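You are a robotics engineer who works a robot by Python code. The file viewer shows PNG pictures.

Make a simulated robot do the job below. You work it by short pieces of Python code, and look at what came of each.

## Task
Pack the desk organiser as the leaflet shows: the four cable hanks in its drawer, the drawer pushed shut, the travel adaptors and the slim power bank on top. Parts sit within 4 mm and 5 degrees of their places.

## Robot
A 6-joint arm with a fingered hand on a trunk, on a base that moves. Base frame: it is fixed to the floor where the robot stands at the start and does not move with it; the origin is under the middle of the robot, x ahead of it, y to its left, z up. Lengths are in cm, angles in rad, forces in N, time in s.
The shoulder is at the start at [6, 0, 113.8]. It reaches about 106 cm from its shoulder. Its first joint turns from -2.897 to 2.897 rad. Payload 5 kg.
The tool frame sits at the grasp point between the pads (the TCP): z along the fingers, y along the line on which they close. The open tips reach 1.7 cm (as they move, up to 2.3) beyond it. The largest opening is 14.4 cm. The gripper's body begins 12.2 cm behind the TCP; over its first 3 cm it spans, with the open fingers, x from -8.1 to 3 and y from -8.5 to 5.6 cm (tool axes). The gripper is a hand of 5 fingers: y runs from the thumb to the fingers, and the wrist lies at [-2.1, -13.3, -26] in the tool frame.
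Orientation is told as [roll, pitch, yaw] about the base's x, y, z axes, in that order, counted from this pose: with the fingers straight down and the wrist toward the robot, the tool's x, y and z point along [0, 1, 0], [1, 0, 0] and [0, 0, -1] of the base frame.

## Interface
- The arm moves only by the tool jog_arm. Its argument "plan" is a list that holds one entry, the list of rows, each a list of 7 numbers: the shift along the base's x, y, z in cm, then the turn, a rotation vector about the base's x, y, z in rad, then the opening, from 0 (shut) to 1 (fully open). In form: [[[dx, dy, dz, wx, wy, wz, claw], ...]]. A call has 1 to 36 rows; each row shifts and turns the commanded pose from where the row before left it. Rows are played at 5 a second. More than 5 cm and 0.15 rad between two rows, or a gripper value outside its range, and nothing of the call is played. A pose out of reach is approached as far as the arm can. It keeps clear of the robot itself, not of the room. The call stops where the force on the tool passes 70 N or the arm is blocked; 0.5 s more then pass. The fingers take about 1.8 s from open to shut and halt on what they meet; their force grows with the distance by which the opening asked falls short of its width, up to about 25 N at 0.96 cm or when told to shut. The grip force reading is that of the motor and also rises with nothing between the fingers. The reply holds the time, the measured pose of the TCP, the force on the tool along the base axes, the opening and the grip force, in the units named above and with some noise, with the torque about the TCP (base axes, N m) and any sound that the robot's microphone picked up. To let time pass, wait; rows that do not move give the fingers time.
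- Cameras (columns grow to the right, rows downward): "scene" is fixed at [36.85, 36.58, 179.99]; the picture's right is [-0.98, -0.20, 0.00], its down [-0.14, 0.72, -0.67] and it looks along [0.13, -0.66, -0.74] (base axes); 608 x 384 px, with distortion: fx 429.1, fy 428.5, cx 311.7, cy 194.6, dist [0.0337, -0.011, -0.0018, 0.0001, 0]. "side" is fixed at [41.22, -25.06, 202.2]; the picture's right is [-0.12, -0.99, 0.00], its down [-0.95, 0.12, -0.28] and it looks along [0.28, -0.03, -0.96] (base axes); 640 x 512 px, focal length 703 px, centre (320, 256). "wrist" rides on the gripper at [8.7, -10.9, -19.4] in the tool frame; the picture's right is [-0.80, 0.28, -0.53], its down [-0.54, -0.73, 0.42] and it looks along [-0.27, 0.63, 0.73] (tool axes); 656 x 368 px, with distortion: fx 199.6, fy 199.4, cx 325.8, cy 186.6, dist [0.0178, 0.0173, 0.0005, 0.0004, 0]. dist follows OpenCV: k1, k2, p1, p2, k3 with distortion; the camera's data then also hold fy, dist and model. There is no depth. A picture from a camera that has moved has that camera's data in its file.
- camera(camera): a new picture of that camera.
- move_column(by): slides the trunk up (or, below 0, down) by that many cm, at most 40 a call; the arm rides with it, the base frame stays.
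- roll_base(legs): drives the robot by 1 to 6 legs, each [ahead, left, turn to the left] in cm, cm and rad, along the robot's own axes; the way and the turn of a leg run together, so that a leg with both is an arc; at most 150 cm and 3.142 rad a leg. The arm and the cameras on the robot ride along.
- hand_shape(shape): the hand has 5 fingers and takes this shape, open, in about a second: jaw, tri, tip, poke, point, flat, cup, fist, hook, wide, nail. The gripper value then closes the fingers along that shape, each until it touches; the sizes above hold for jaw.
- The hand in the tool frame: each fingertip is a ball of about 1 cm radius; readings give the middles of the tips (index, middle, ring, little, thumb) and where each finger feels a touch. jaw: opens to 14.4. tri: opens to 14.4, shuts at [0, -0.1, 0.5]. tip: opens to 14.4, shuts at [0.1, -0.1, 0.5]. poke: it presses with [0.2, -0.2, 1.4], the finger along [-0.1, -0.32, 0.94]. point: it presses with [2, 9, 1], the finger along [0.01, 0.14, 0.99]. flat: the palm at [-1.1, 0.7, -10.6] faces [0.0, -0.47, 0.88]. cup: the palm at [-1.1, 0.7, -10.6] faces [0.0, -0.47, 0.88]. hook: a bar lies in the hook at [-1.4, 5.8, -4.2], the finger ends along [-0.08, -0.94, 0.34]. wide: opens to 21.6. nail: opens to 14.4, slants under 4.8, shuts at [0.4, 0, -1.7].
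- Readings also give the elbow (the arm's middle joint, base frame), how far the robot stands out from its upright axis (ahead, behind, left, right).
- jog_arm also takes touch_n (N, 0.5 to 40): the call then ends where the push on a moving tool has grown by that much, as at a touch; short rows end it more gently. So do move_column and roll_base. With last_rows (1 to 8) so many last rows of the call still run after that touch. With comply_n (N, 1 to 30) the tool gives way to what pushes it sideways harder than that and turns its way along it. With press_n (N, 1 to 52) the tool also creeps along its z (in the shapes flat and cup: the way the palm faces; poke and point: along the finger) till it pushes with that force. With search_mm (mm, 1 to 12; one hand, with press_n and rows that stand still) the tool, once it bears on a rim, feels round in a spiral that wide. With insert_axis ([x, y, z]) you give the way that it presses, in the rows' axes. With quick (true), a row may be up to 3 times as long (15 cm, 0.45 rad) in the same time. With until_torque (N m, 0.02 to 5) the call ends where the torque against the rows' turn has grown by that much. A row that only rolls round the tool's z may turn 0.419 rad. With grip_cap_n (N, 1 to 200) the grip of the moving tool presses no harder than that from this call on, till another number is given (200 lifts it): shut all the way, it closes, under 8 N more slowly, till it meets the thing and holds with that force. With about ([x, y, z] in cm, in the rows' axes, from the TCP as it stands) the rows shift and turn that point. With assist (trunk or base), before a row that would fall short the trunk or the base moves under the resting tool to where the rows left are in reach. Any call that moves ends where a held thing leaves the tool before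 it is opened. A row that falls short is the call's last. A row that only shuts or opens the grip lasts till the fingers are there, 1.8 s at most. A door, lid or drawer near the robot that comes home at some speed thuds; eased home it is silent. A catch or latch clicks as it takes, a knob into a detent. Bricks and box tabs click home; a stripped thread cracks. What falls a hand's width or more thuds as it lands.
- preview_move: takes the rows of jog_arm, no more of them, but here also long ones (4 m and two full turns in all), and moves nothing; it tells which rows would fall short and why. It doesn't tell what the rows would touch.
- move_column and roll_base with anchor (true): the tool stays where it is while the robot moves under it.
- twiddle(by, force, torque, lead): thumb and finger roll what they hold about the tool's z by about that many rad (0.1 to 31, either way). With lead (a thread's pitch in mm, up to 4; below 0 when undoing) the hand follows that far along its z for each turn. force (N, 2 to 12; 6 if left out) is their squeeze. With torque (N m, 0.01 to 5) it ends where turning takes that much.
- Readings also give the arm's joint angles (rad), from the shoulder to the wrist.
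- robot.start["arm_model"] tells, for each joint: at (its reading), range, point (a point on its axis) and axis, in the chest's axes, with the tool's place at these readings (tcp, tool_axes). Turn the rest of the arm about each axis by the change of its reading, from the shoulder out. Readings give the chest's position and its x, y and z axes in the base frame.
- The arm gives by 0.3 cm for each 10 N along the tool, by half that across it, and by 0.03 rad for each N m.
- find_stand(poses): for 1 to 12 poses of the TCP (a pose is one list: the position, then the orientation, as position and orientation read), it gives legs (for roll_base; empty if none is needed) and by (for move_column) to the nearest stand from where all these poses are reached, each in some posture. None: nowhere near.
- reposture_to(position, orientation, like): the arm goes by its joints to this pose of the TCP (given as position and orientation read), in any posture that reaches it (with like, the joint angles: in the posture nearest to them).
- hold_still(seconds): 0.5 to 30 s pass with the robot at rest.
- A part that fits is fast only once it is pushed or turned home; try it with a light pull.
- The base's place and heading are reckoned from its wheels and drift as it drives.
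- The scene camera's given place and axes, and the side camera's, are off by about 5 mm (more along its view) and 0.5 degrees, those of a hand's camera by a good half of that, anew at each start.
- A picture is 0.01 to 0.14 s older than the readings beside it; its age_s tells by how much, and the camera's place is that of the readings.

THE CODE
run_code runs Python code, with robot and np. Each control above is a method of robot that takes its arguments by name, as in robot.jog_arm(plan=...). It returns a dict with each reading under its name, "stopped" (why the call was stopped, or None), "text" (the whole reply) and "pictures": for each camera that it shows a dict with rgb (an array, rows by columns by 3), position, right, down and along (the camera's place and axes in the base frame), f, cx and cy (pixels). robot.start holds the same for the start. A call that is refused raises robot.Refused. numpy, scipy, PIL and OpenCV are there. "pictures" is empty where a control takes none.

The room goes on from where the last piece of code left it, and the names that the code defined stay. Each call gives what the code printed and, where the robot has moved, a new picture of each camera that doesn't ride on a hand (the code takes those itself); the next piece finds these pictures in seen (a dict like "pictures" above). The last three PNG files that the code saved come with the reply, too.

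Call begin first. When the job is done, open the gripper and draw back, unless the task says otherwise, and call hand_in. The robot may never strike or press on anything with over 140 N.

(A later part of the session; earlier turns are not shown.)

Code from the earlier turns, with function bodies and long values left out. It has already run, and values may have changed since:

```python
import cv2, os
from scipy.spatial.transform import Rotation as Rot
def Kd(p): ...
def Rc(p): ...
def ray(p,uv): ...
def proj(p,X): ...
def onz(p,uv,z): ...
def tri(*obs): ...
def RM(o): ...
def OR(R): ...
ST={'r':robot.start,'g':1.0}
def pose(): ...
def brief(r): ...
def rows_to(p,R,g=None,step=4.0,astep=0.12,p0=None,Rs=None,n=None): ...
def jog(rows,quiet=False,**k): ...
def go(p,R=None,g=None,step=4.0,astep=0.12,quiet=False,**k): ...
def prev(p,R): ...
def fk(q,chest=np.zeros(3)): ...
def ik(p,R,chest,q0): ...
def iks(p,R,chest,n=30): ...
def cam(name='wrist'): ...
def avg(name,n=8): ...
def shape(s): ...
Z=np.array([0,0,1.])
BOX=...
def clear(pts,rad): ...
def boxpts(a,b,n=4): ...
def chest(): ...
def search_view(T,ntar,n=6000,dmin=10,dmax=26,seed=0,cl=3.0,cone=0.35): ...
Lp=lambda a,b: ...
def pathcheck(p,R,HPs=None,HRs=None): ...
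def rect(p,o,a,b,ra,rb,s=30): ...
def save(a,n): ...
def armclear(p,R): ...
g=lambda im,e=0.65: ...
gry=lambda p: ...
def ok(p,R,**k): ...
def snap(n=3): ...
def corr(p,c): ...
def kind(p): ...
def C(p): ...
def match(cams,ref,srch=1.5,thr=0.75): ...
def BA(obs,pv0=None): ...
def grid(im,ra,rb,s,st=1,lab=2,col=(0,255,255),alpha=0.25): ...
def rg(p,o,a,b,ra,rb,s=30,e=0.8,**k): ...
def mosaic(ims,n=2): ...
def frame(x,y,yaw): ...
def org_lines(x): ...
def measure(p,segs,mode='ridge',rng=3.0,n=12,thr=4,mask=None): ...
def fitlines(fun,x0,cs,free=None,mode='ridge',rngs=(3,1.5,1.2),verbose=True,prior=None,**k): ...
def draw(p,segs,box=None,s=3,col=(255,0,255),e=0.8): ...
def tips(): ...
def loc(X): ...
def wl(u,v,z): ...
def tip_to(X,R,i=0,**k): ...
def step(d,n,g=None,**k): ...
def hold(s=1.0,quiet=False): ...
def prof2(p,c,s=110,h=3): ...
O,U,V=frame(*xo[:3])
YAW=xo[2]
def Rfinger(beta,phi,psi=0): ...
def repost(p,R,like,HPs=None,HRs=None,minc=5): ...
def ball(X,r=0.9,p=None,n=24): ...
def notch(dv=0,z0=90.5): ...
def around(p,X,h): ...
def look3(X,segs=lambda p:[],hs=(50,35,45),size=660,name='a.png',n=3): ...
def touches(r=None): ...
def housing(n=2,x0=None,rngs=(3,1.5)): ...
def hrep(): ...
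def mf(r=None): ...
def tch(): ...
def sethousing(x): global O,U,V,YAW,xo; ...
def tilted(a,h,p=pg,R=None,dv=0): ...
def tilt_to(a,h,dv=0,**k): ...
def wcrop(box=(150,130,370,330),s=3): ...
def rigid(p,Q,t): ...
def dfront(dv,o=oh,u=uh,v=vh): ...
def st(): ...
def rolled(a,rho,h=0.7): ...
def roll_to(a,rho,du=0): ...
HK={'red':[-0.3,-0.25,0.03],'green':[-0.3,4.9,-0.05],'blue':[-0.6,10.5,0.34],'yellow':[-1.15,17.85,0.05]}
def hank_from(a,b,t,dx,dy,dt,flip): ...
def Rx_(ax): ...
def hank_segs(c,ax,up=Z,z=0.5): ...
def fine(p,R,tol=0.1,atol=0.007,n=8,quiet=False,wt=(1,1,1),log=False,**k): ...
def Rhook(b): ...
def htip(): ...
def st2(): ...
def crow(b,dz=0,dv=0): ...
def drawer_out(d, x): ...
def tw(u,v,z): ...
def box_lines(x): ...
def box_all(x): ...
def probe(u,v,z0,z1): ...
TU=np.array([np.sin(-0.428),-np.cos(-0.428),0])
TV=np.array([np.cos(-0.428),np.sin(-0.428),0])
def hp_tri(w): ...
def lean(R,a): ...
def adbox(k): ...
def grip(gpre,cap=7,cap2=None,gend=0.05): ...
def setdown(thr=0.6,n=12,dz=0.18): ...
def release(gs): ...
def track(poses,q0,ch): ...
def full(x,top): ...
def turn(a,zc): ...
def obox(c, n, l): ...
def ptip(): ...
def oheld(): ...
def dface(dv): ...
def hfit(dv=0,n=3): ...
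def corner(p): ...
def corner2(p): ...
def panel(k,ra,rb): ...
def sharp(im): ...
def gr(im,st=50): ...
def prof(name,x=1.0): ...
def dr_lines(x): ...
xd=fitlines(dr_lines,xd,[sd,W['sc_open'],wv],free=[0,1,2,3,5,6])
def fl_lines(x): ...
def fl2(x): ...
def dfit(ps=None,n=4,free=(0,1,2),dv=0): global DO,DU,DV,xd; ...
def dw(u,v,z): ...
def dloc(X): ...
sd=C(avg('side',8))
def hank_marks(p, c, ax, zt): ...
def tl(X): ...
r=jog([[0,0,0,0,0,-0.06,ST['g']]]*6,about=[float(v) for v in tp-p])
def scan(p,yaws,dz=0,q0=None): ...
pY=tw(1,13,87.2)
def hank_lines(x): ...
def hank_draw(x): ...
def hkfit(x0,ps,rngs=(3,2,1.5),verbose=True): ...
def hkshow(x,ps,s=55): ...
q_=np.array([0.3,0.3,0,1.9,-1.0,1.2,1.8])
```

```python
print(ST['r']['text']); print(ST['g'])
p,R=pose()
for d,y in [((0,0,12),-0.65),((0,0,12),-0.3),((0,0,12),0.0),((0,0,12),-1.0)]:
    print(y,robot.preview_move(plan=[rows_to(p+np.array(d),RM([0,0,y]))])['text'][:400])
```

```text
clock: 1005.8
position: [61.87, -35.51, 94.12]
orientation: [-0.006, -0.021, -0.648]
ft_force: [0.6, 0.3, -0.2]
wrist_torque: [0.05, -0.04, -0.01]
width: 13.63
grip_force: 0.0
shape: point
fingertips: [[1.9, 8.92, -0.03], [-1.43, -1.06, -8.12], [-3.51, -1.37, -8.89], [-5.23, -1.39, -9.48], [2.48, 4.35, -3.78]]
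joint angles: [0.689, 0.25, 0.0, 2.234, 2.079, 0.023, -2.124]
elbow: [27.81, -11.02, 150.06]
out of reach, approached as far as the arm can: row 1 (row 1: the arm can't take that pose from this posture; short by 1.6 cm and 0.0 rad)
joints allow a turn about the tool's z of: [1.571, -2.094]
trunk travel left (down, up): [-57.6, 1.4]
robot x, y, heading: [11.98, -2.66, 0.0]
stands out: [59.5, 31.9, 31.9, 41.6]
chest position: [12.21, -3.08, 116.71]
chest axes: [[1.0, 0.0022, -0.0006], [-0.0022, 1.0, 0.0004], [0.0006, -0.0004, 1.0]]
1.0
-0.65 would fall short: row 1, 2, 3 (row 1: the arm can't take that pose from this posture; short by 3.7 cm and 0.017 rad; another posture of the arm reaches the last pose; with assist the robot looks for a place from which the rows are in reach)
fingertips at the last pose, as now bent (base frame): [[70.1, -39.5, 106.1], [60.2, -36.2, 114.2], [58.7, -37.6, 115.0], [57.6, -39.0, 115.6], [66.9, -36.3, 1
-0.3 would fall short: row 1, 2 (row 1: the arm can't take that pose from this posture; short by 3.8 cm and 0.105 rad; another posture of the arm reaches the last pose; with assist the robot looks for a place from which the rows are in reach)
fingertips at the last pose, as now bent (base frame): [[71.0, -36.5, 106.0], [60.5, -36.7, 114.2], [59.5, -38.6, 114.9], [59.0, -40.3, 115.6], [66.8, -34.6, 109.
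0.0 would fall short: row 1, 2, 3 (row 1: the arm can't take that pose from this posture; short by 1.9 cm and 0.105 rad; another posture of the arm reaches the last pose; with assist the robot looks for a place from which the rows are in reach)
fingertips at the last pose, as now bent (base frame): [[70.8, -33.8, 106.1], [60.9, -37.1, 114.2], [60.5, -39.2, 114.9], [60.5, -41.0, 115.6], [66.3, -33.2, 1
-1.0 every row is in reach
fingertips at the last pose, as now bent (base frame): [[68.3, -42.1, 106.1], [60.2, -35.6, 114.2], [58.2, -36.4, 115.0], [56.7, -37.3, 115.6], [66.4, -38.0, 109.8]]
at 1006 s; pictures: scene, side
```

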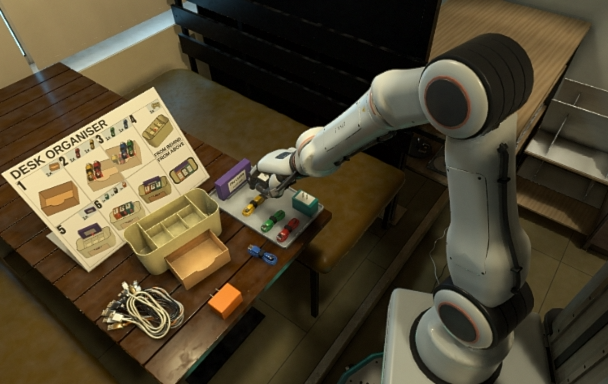

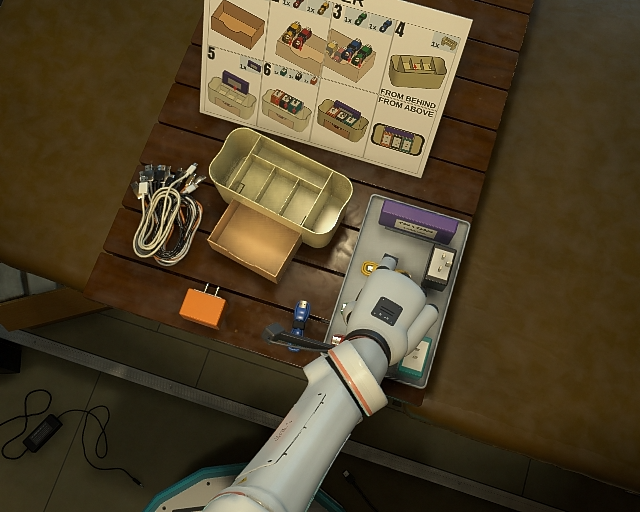

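```python
def jog(rows,quiet=False,**k):
    r=robot.jog_arm(plan=[rows],**k); ST['r']=r; ST['g']=rows[-1][6]
    if not quiet: brief(r)
    for l in r['text'].split('\n'):
        if l.startswith('out of reach'): raise RuntimeError(l)
        if 'sound' in l or 'heard' in l or 'left the tool' in l: print('!!',l)
    if r['stopped'] and 'touch' not in str(r['stopped']): print('STOPPED',r['stopped'])
    return r
go(p+Z*12,RM([0,0,-1.0])); print(ST['r']['joint angles'])
if ok(pose()[0]+Z*5,RM([0,0,-1.1])): go(pose()[0]+Z*5,RM([0,0,-1.1]))
repost(tw(-26,-4,112),Rx_(V),q_); hold(0.5,True); sd=C(avg('side',8))
hdg=lambda v:float(np.arctan2(v[1],v[0]))
HK={}
for nm,c,h,zf in [('yellow',tw(1.05,13.1,0),hdg(TU)+0.06,85.3),('green',tw(-0.05,5.0,0),hdg(-TU)-0.05,85.3),('red',tw(-0.05,-0.25,0),hdg(-TU)+0.06,85.3),('blue',tw(-10.15,0.2,0),hdg(TV)+0.09,85.0)]:
    HK[nm]=hkfit([c[0],c[1],h,zf],[sd]); print(nm,tl([HK[nm][0],HK[nm][1],0]))
save(mosaic([hkshow(HK[k],[sd])[0] for k in HK]),'a.png')
```

```text
pos [ 61.88 -35.85 105.79] ori [-0.002, 0.001, -1.001] F [0.4, 0.1, 0.7] T [0.0, 0.01, 0.01] w 13.63 gf 0.0 stop None
[0.579, 0.044, 0.0, 2.124, 2.662, -0.518, -2.1]
pos [ 62.07 -35.74 110.84] ori [0.001, -0.004, -1.098] F [1.0, 0.7, -0.1] T [0.0, -0.05, 0.01] w 13.63 gf 0.0 stop None
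joint path clearance 16.1 [-0.14  0.31  0.    1.63 -1.15  2.05  1.7 ]
pos [ 66.22  -7.71 111.96] ori [-0.001, -0.001, -2.186] F [0.4, 0.5, -0.9] T [-0.01, 0.02, -0.03] w 13.63 gf 0.0 stop None
[-0.131, 0.316, 0.0, 1.621, -1.147, 2.049, 1.696]
fit [70.586, -39.54, -1.973, 85.3] [(47, 0.19)]
yellow [ 1.06 13.17  0.  ]
fit [63.652, -35.099, 1.092, 85.3] [(44, 0.1)]
green [-0.1   5.02  0.  ]
fit [58.814, -32.99, 1.193, 85.3] [(36, 0.1)]
red [-0.02 -0.26  0.  ]
fit [63.866, -24.003, -0.329, 85.0] [(46, 0.2)]
blue [-10.29   0.61   0.  ]
at 1017 s; pictures: scene, side, a.png
```

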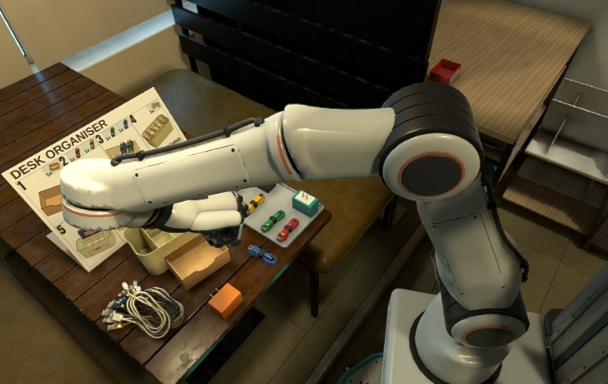

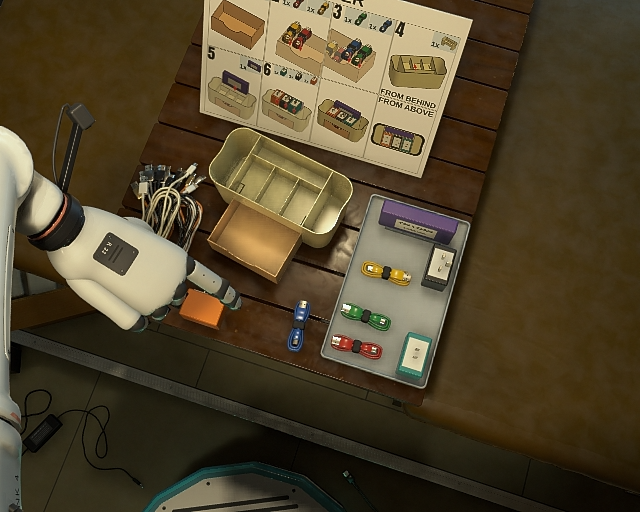

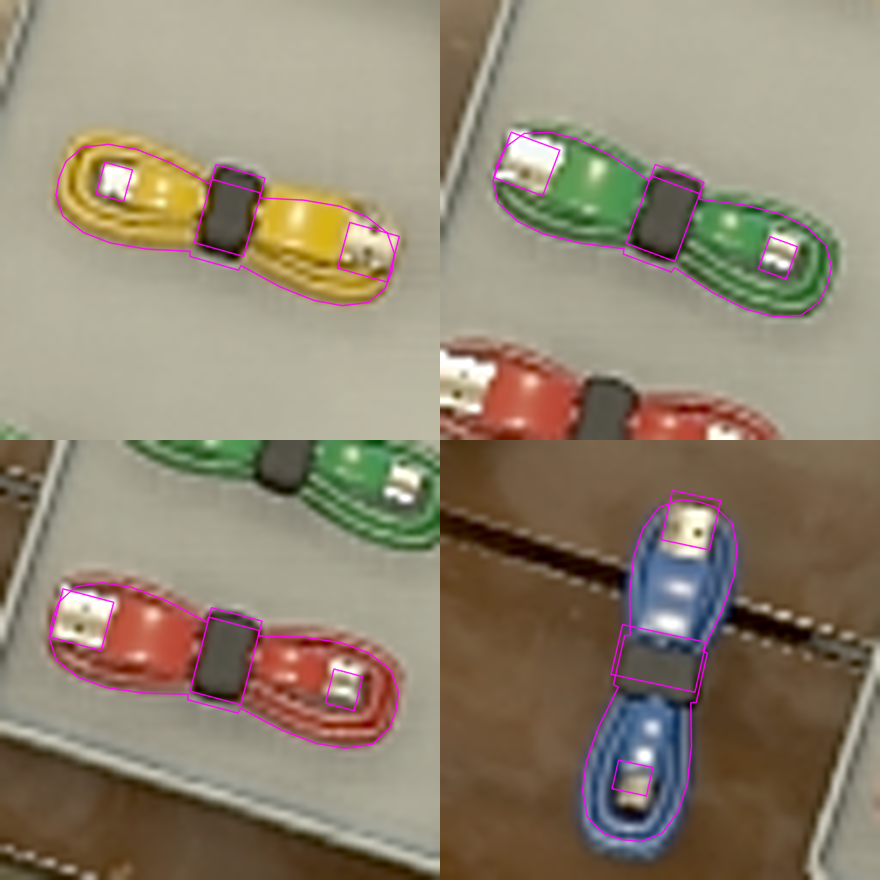

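```python
r=robot.move_column(by=-16,anchor=True); ST['r']=r; brief(r); print(r['joint angles'],chest())
shape('tip'); release([0.28])
def cpath(pts,q0=None,n=8):
    q=np.array(ST['r']['joint angles']) if q0 is None else q0; p0,R0_=pose(); mn=9; bad=0; jump=0
    for p1_,R1_ in pts:
        w=Rot.from_matrix(R1_@R0_.T).as_rotvec()
        for t in np.linspace(0,1,n+1)[1:]:
            q2,e=ik(p0+(np.array(p1_)-p0)*t,Rot.from_rotvec(w*t).as_matrix()@R0_,chest(),q); jump=max(jump,np.abs(q2-q).max()); q=q2; mn=min(mn,abs(q[5])); bad=max(bad,e)
        p0,R0_=np.array(p1_),R1_; print('  ',np.round(q,2),'min|q5| %.2f err %.2f jump %.2f'%(mn,bad,jump))
x=HK['yellow']; cy=np.array([x[0],x[1],87.25]); Ry1=RM([0,0,x[2]+np.pi/2]); Ry2=RM([0,0,0.8])
cpath([(tw(-8,4,104),RM([0,0,-1.2])),(cy+Z*10,Ry1),(cy,Ry1),(cy+Z*1.5,Ry2),(cy+Z*14,Ry2),(cy+Z*14,RM([0,0,-0.7])),(cy+Z*14,RM([0,0,-2.34])),(cy,RM([0,0,-2.34])),(cy+Z*14,RM([0,0,-2.34])),(dw(0,-1.4,100),Rx_(DV)),(dw(0,0,90.6),lean(Rx_(DV),-0.12))])
print(lean(Rx_(DV),-0.12)[:,0])
```

```text
pos [ 66.24  -7.7  112.01] ori [0.0, 0.001, -2.185] F [0.0, 0.0, 0.9] T [-0.02, -0.01, -0.01] w 13.63 gf 0.1 stop None
[-0.133, 0.278, 0.0, 1.279, -1.634, 2.672, 1.075] [ 12.31  -2.85 100.64]
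released 3.91 None
   [ 0.31 -0.05  0.    1.87 -0.91  1.14  0.84] min|q5| 1.14 err 0.00 jump 0.26
   [ 0.71  0.23  0.    1.71  0.14  0.7  -0.7 ] min|q5| 0.67 err 0.00 jump 0.26
   [ 0.71  0.33  0.    1.83  0.37  0.46 -0.82] min|q5| 0.46 err 0.00 jump 0.26
   [ 0.82  0.69  0.    1.24  0.21  1.57 -2.3 ] min|q5| 0.46 err 0.00 jump 0.31
   [ 0.82  0.63  0.    1.03  0.06  1.86 -2.25] min|q5| 0.46 err 0.00 jump 0.31
   [ 0.63  0.17  0.    1.68 -0.26  0.75 -0.09] min|q5| 0.46 err 0.00 jump 0.38
   [ 0.4   0.63  0.    1.03 -1.33  2.12  1.19] min|q5| 0.46 err 0.00 jump 0.38
   [ 0.4   0.7   0.    1.26 -1.15  1.77  1.54] min|q5| 0.46 err 0.00 jump 0.38
   [ 0.4   0.63  0.    1.03 -1.33  2.12  1.19] min|q5| 0.46 err 0.00 jump 0.38
   [ 0.04  0.65  0.    1.03 -1.38  2.29  1.28] min|q5| 0.46 err 0.00 jump 0.38
   [ 0.08  0.82  0.    0.97 -1.29  2.23  1.28] min|q5| 0.46 err 0.00 jump 0.38
[ 0.81 -0.58 -0.12]
at 1024 s; pictures: scene, side
```

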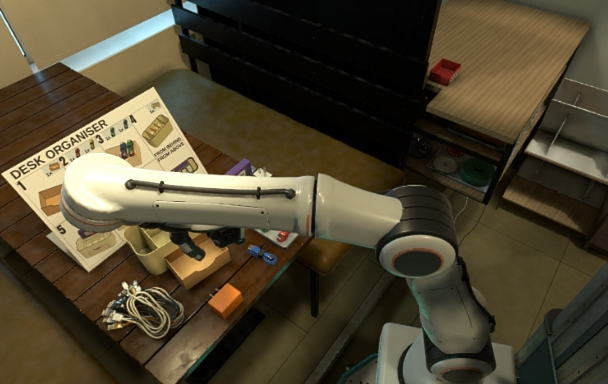

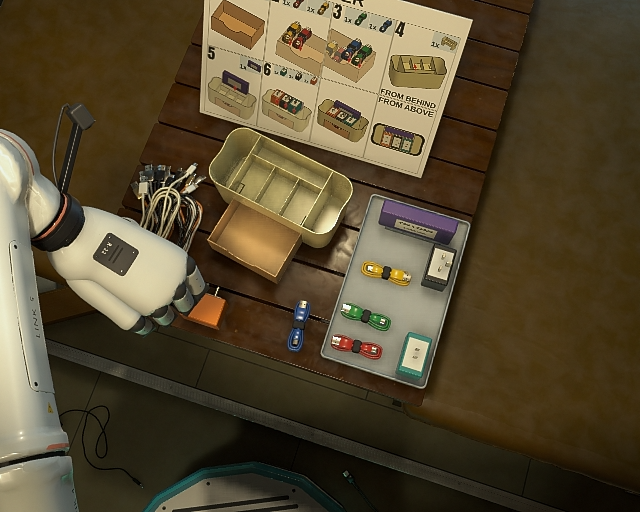

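```python
go(tw(-8,4,104),RM([0,0,-1.2]),quiet=True)
pk=cy+Z*0.05+Ry1[:,1]*0.08
go(pk+Z*10,Ry1,quiet=True); go(pk+Z*3,Ry1,quiet=True); fine(pk+Z*2.8,Ry1,tol=0.12,n=3)
go(pk+Z*0.15,Ry1,step=0.8,quiet=True); fine(pk,Ry1,tol=0.1,n=4); hold(0.8,True); print(mf(),tch())
grip(0.19,6,10,gend=0.03); print(ST['r']['fingertips'],mf())
def held(): 
    p,R=pose(); return p,R
step(Z*1.5,3,quiet=True); hold(1,True); print(mf(),tch(),ST['r']['width'])
def hank_in_hand(sgn,zc=0.0):
    p,R=pose(); return hank_segs(p+R@np.array([0,-0.08,1.0+zc]),R[:,0]*sgn,-R[:,2],z=-0.3)
ps=look3(pose()[0],segs=lambda p:hank_in_hand(1),hs=(70,35,45),name='b.png')
```

```text
fine: err [-0.07  0.    0.02] [0.003, 0.001, 0.002] it 3
fine: err [0.03 0.03 0.  ] [0.004, 0.002, 0.002] it 2
[-0.17  0.08 -0.18] None
grip w 1.58 gf 9.7 touch: [[0.04, 0.94, 0.62], -, -, -, [-0.06, -1.12, 0.41]]
[[0.06, 1.75, 0.59], [-1.16, -0.42, -8.34], [-3.51, -0.61, -9.34], [-5.22, -0.72, -10.05], [-0.02, -1.85, 0.44]] [0.23 0.12 0.05]
[-0.02  0.01 -0.23] touch: [[0.07, 0.97, 0.6], -, -, -, [0.0, -1.07, 0.4]] 1.7
at 1042 s; pictures: scene, side, b.png
```

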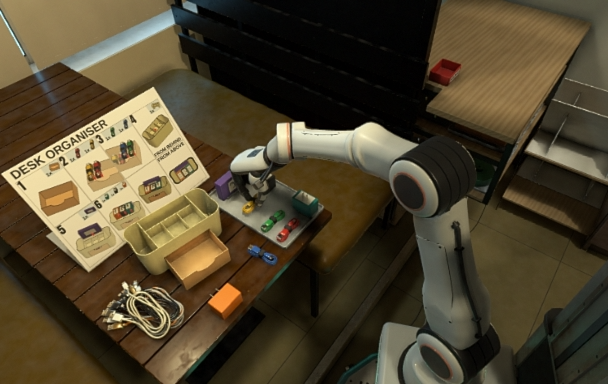

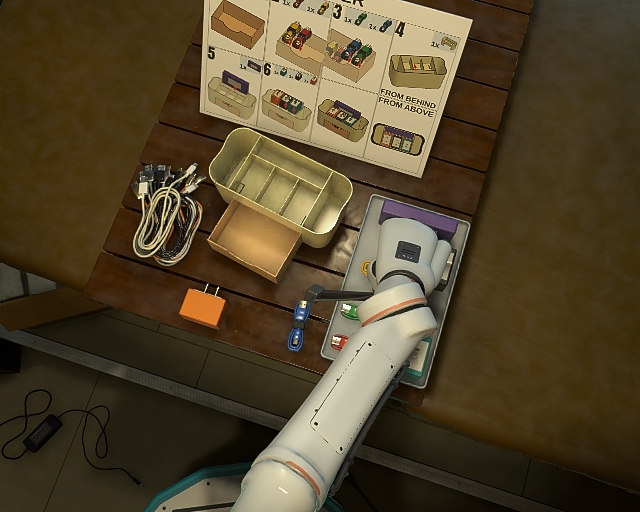

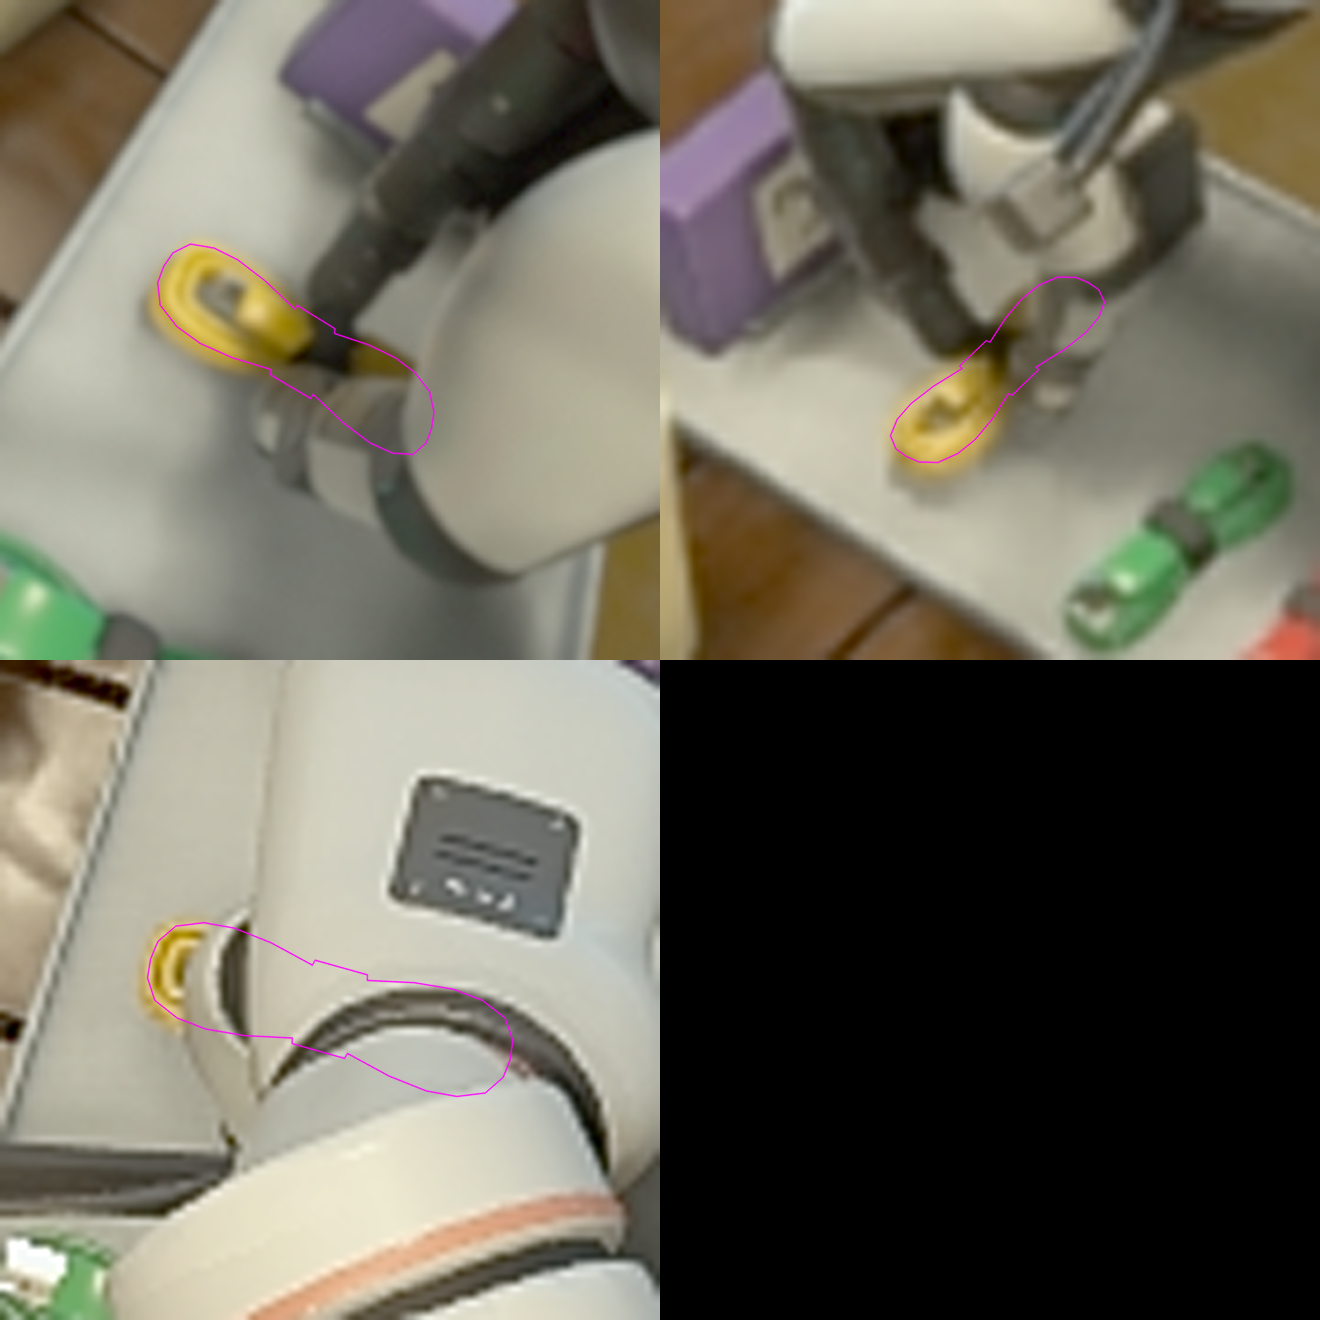

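```python
step(Z*3,2,quiet=True); c2=tw(0.8,12.2,87.3)
go(c2+Z*4.5,Ry2,quiet=True); go(c2+Z*0.7,Ry2,step=1,quiet=True); fine(c2+Z*0.5,Ry2,tol=0.12,n=2); setdown(thr=0.5,n=6,dz=0.15)
p,R=pose(); release([0.2,0.26]); step(Z*13,6,quiet=True)
go(c2+Z*14,RM([0,0,-0.7]),quiet=True); Ry3=RM([0,0,0.8-np.pi]); go(c2+Z*14-TU*4,Ry3,quiet=True)
wv=C(snap(4)); sd=C(avg('side',4))
HK['yellow']=hkfit([p[0],p[1],0.8-np.pi/2,85.3],[wv]); print(tl([*HK['yellow'][:2],0]),tl(p))
save(mosaic(hkshow(HK['yellow'],[wv,sd])),'a.png')
```

```text
fine: err [ 0.07 -0.07  0.06] [-0.001, -0.001, 0.0] it 0
down at [ 69.61 -38.89  87.23] F0 -0.15 F [-0.01  0.05  3.78] 5
released 3.78 None
fit [69.664, -38.829, -0.737, 85.3] [(43, 0.24)]
[ 0.79 12.04  0.  ] [ 0.87 12.02 87.23]
at 1067 s; pictures: scene, side, a.png
```

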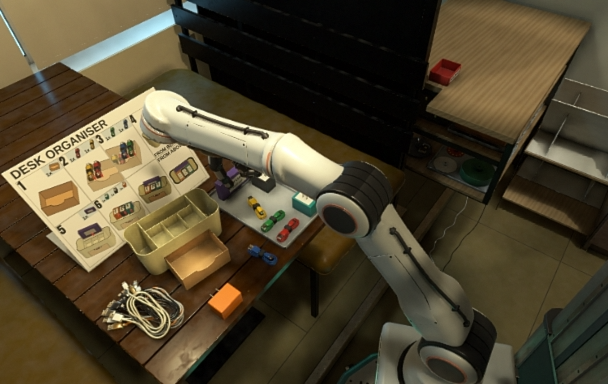

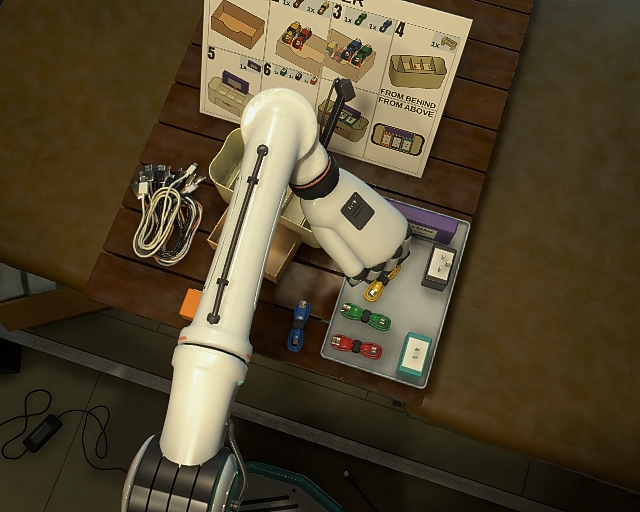

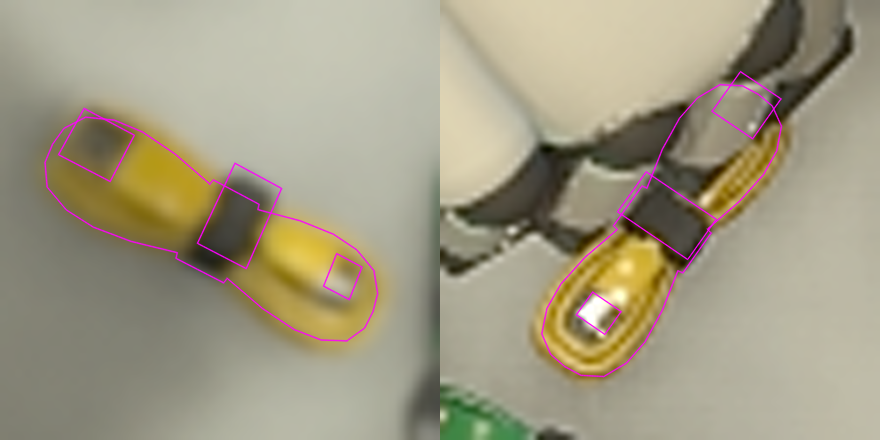

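```python
def pick_hank(x,sgn=1,dz=2.0,ax_off=0.0,gopen=0.27,hover=10):
    a=np.array([np.cos(x[2]),np.sin(x[2]),0]); R=Rx_(a*sgn); pk=np.array([x[0],x[1],x[3]+dz])+R[:,1]*0.08+a*ax_off
    if abs(ST['g']-gopen)>0.005: release([gopen])
    assert ok(pk+Z*hover,R); go(pk+Z*hover,R,quiet=True); assert ok(pk,R); go(pk+Z*3,R,quiet=True); fine(pk+Z*2.8,R,tol=0.12,n=3,quiet=True)
    go(pk+Z*0.15,R,step=0.8,quiet=True); fine(pk,R,tol=0.09,n=5); hold(0.5,True); print(mf(),tch())
    grip(0.19,6,10,gend=0.03); p,R=pose()
    HH.update(c=R.T@(np.array([x[0],x[1],x[3]])-p),a=R.T@a); HH['c'][1]=-0.07; print('hank in tool frame',HH)
    step(Z*3,4,quiet=True); hold(0.5,True); print(tch(),ST['r']['width'])
HH={}
def held_draw():
    p,R=pose(); c=p+R@HH['c']; a=R@HH['a']; up=-R[:,2]; b=np.cross(up,a); L=hank_segs(c,a,up,z=0.7); P_=lambda i,j,z:c+a*i+b*j+up*z
    for (i0,i1,j,z) in [(-0.62,0.62,1.03,2.05),(2.9,4.15,0.6,1.8),(-3.25,-2.55,0.42,1.7)]:
        q=[P_(i0,-j,z),P_(i1,-j,z),P_(i1,j,z),P_(i0,j,z)]; L+=list(zip(q,q[1:]+q[:1]))
    return L
x=HK['yellow'].copy(); x[:2]-=0.1*np.array([np.cos(x[2]),np.sin(x[2])])
pick_hank(x)
step(Z*10,4,quiet=True); hold(0.5,True); print(hfit(),dfit(n=6))
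Rin=lean(Rx_(DV),-0.12); pa=dw(0,-1.5,100)
print(ok(pa,Rin)); go(pa,Rin,step=3,quiet=True); go(dw(0,-1.5,94),Rin,step=2,quiet=True); fine(dw(0,-1.5,93.5),Rin,tol=0.15,n=2)
ps=look3(pose()[0],segs=lambda p:held_draw()+dr_lines(xd),hs=(100,45,60),name='b.png')
```

```text
released 3.81 None
fine: err [-0.08  0.    0.01] [-0.002, -0.005, 0.003] it 1
[-0.11  0.23 -0.04] None
grip w 1.7 gf 9.8 touch: [[0.03, 1.12, 0.6], -, -, -, [-0.06, -0.98, 0.34]]
hank in tool frame {'c': array([ 0.05, -0.07,  2.  ]), 'a': array([1., 0., 0.])}
touch: [[0.08, 1.08, 0.54], -, -, -, [-0.01, -1.02, 0.36]] 1.7
housing moved du -0.00 dv -0.01 dyaw 0.001 drawer u -0.03 front v -8.32 yaw -0.019
True
fine: err [ 0.02  0.03 -0.05] [-0.003, 0.002, -0.007] it 2
at 1089 s; pictures: scene, side, b.png
```

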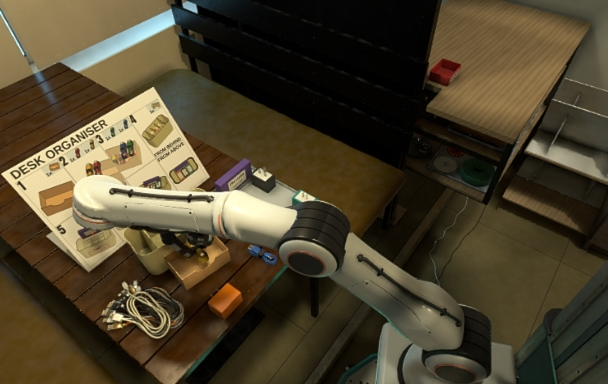

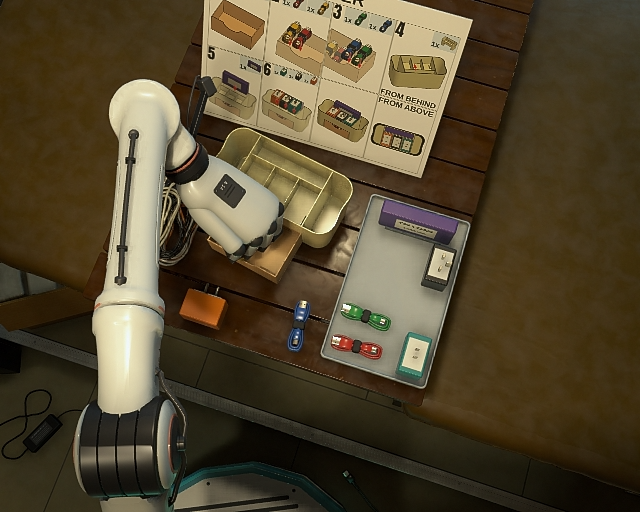

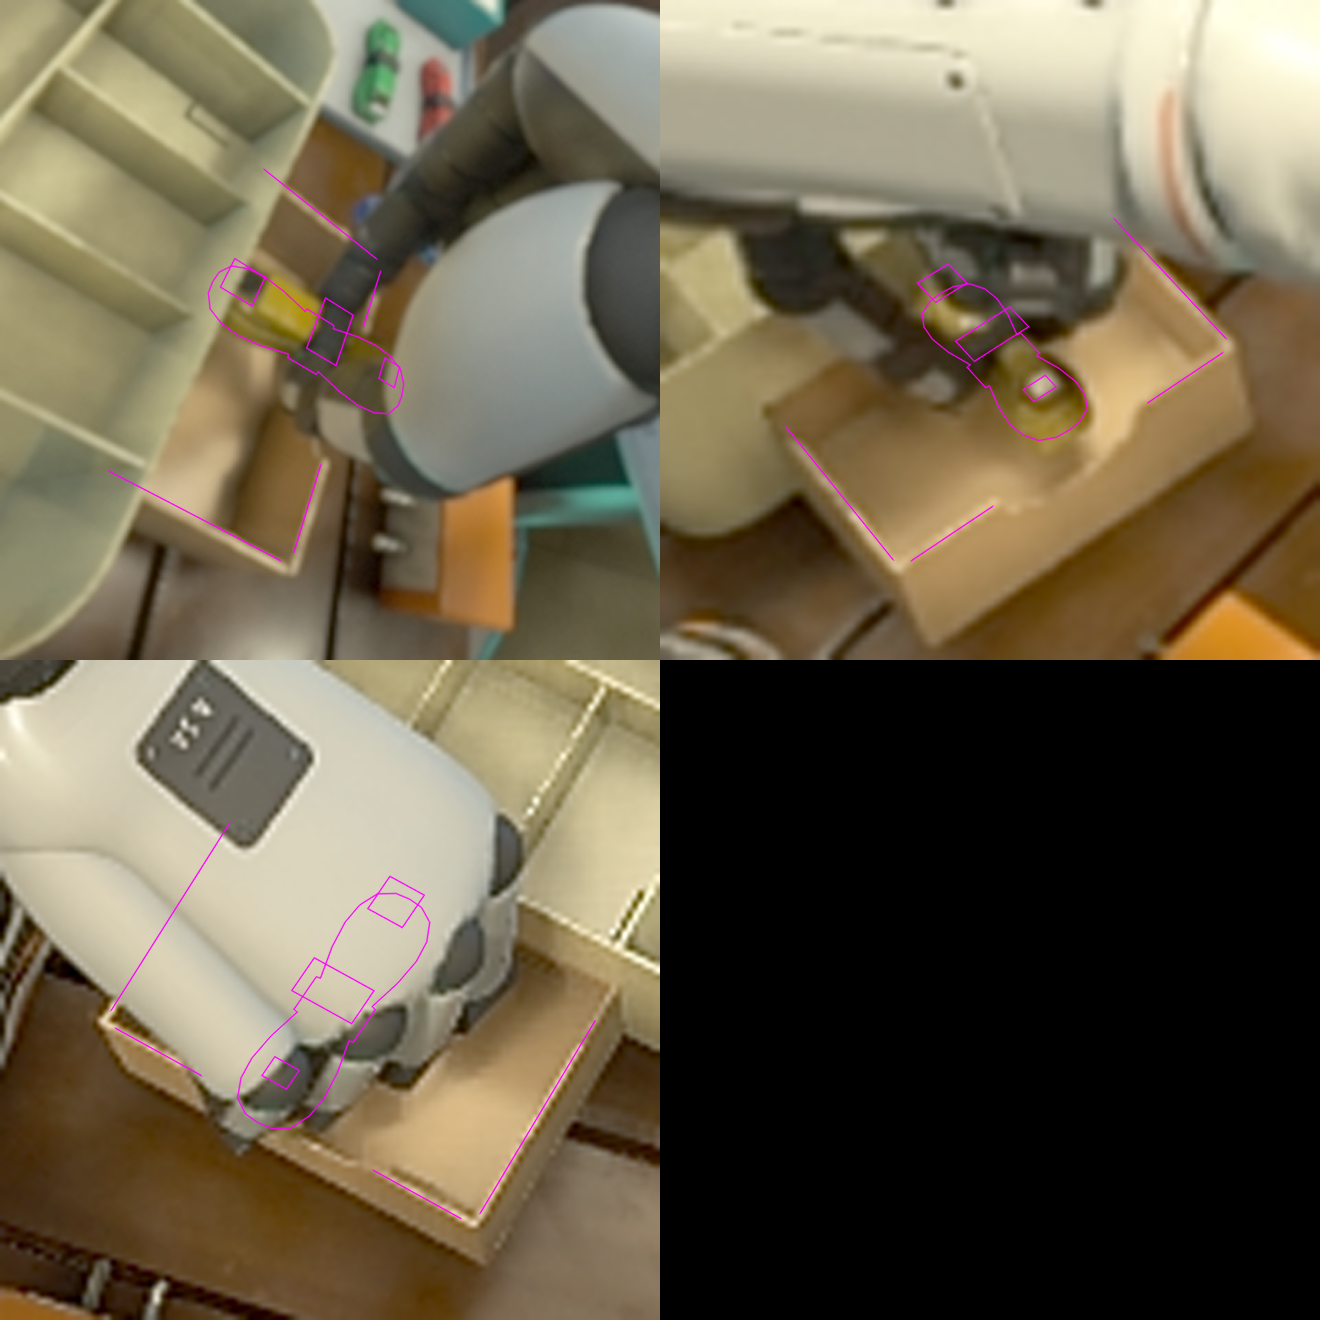

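```python
xd[:3]=[*(wl(-0.16,-3.4,0)[:2]),YAW-0.011]; print(dfit([ps[0],ps[2]]))
def hpose(u,v,zb,al=0.0,roll=0.0):
    R=lean(Rx_(DV),-al)
    if roll: R=Rot.from_rotvec(-DV*roll).as_matrix()@R
    return dw(u,v,zb)-R@HH['c'],R
def hloc(): p,R=pose(); return dloc(p+R@HH['c'])
def insert_hank():
    go(*hpose(0,-1.5,89.6,0.13),step=0.8,quiet=True); fine(*hpose(0,-1.45,88.85,0.13),tol=0.12,n=3,quiet=True); print(hloc(),hfit())
    go(*hpose(0,-0.6,88.78,0.13),step=0.3,quiet=True); print(hloc())
    go(*hpose(0,0.0,88.72,0.13),step=0.3,quiet=True); fine(*hpose(0,0.0,88.7,0.13),tol=0.15,n=2,quiet=True); print(hloc(),hfit())
    go(*hpose(0,0.0,87.75,0.05),step=0.3,astep=0.03,quiet=True); print(hloc(),hfit())
insert_hank()
go(*hpose(-0.9,0,86.2,-0.015),step=0.4,astep=0.03,quiet=True); fine(*hpose(-0.9,0,85.85,-0.015),tol=0.1,n=3); print(hloc(),hfit())
ps=look3(pose()[0],segs=lambda p:held_draw()+dr_lines(xd),hs=(100,45,60),name='b.png')
```

```text
drawer u -0.10 front v -8.31 yaw -0.013
[ 0.02 -1.42 88.88] housing moved du -0.00 dv 0.02 dyaw -0.001
[-0.14 -0.61 88.75]
[ 0.03 -0.03 88.64] housing moved du 0.01 dv 0.00 dyaw 0.002
[ 0.03  0.1  88.05] housing moved du -0.01 dv -0.01 dyaw -0.001
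fine: err [-0.03 -0.06  0.07] [-0.007, 0.001, -0.0] it 2
[-0.82  0.01 85.92] housing moved du -0.01 dv 0.01 dyaw -0.001
at 1097 s; pictures: scene, side, b.png
```

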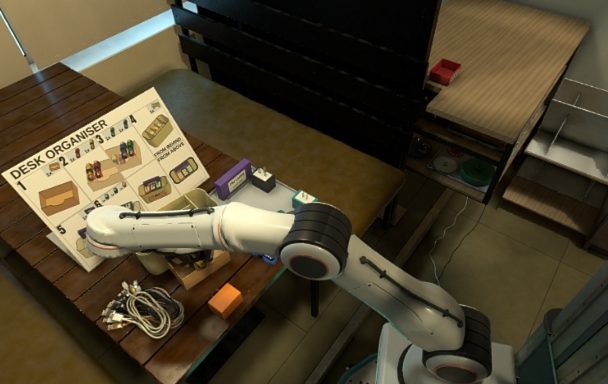

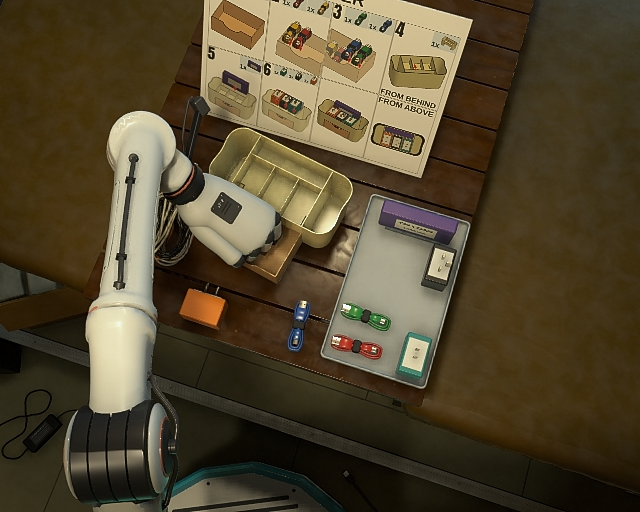

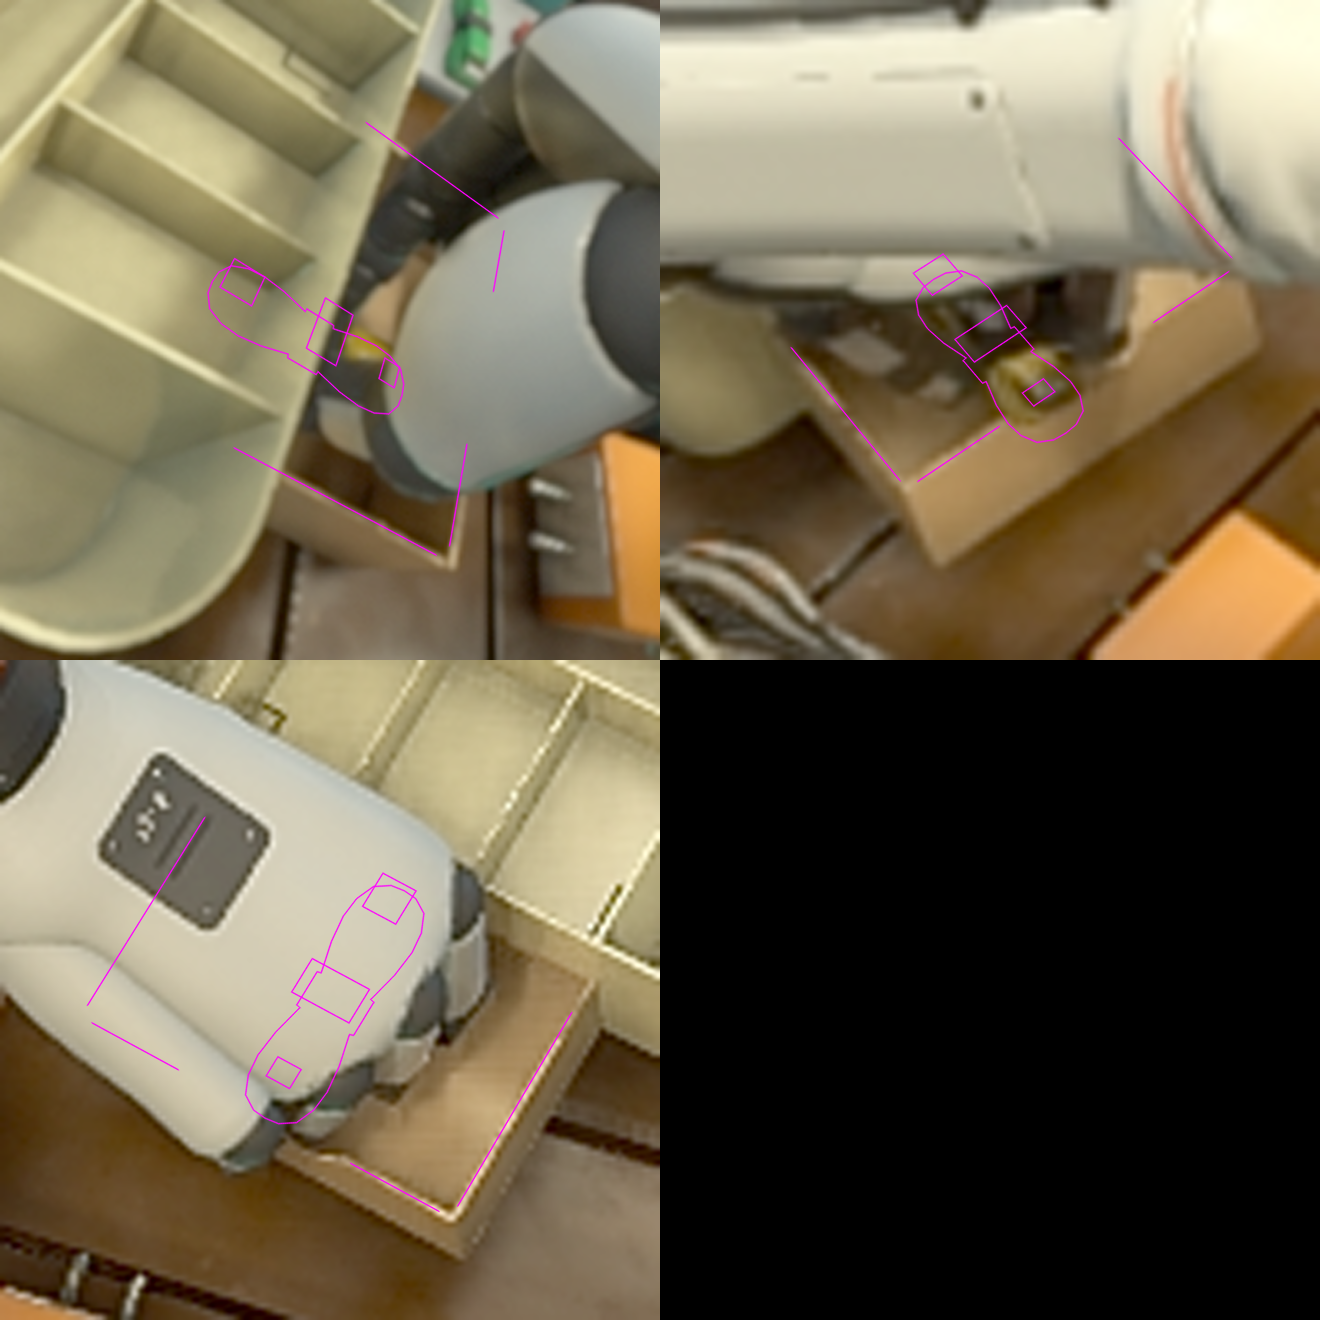

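```python
setdown(thr=0.5,n=7,dz=0.13); print(hloc()); hl=hloc(); step(Z*0.08,1,quiet=True)
release([0.18]); step(Z*4,6,quiet=True); step(Z*7-DV*1.5,4,quiet=True)
def dview(side=True,u=6.5,v=-9.3,z=96):
    R=Rx_(DV); go(dw(u,v,max(z,pose()[0][2])),R,step=3,quiet=True); go(dw(u,v,z),R,quiet=True); wv=C(snap(4)); out=[wv]
    if side:
        go(dw(u,v,101),R,quiet=True); go(tw(-28,-4,103),R,quiet=True); hold(0.5,True); out.append(C(avg('side',8)))
    print(dfit(out)); return out
def drect(p,s=48,tgt=(-4.65,-1.55,1.55,4.65),z=87.2):
    im=rg(p,dw(0,0,z),DU,DV,(-7.5,7.5),(-6,6),s,e=0.75)
    f=lambda u,v:(int(round((u+7.5)*s)),int(round((6-v)*s)))
    for u in tgt:
        for (i0,i1,j) in [(-0.62,0.62,1.03),(2.9,4.15,0.6),(-3.25,-2.55,0.42)]: cv2.rectangle(im,f(u-j,i0),f(u+j,i1),(255,0,255),1)
    return im
ps=dview(); print(dloc(ps[0]['position']))
save(np.hstack([drect(p) for p in ps]),'a.png')
```

```text
down at [ 79.51 -17.93  87.34] F0 -0.33 F [-0.35  0.2   1.83] 5
[-0.83  0.01 85.34]
released 2.63 None
drawer u -0.17 front v -8.43 yaw -0.011
[ -4.58  -0.72 115.23]
at 1114 s; pictures: scene, side, a.png
```

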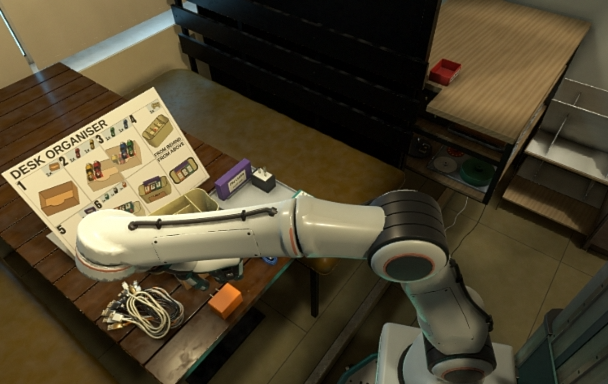

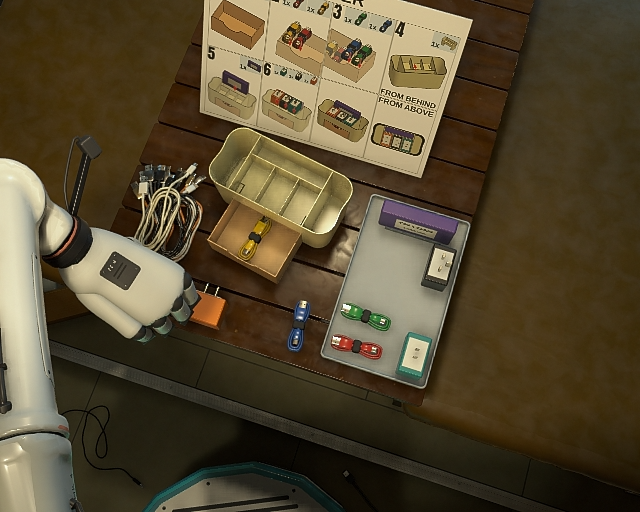

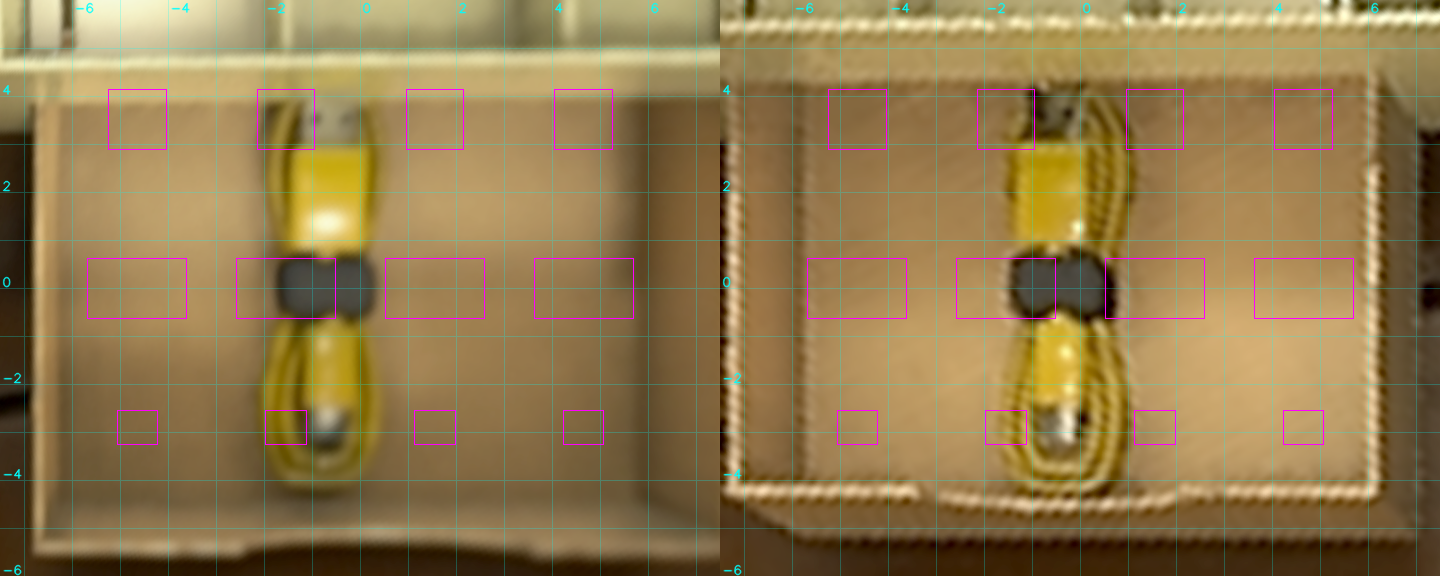

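```python
TIP=np.array([1.95,8.88,0.0])
def press_at(u,v,ztop=87.38,R=None,thr=1.0):
    R=Rx_(DV) if R is None else R; pt=dw(u,v,ztop+0.85)-R@TIP
    if pose()[0][2]>pt[2]+6: assert ok(pt+Z*8.5,R); go(pt+Z*8.5,R,step=3,quiet=True)
    else: go(pt+Z*max(1.0,pose()[0][2]-pt[2]),R,step=1,quiet=True)
    assert ok(pt,R); go(pt+Z*0.9,R,step=1.5,quiet=True); fine(pt+Z*0.5,R,tol=0.1,n=4,quiet=True); hold(1.5,True); ST['F0']=mf()
    for i in range(8):
        e=np.array([u,v])-ftip()[:2]
        step(-Z*0.13+0.4*(e[0]*DU+e[1]*DV),1,quiet=True); hold(0.7,True); f=(mf()-ST['F0'])[2]
        if f>thr: break
    print('press',ftip(),round(f,2),tch())
def ftip(): p,R=pose(); return dloc(p+R@TIP)
def drag_to(u,v,st=0.7,fz=1.6,log=True):
    for i in range(14):
        e=np.array([u,v])-ftip()[:2]; n=np.linalg.norm(e)
        if n<0.1: break
        d=e*min(1,st/n)*(1 if n>0.35 else 0.8); f=(mf()-ST['F0'])[2]
        step(d[0]*DU+d[1]*DV+Z*np.clip((f-fz)*0.03,-0.06,0.08),max(1,int(np.ceil(np.linalg.norm(d)/0.3))),quiet=True); hold(0.6,True)
        if log: print('  ',ftip(),(mf()-ST['F0']).round(1))
shape('point'); hold(0.5,True)
press_at(-0.62,0.03)
drag_to(-2.2,0.0); print(hfit())
ps=look3(dw(-2,0,88),segs=lambda p:dr_lines(xd),hs=(100,45,60),name='b.png')
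```

```text
press [-0.54  0.01 88.08] 1.92 touch: [[1.99, 8.91, 0.76], -, -, -, -]
   [-1.24 -0.02 88.1 ] [0.1 0.1 2.7]
   [-1.9  -0.06 88.36] [ 0.6 -0.1  2.9]
   [-2.19  0.04 88.27] [0.2 0.2 1.8]
housing moved du 0.01 dv -0.02 dyaw 0.001
at 1135 s; pictures: scene, side, b.png
```

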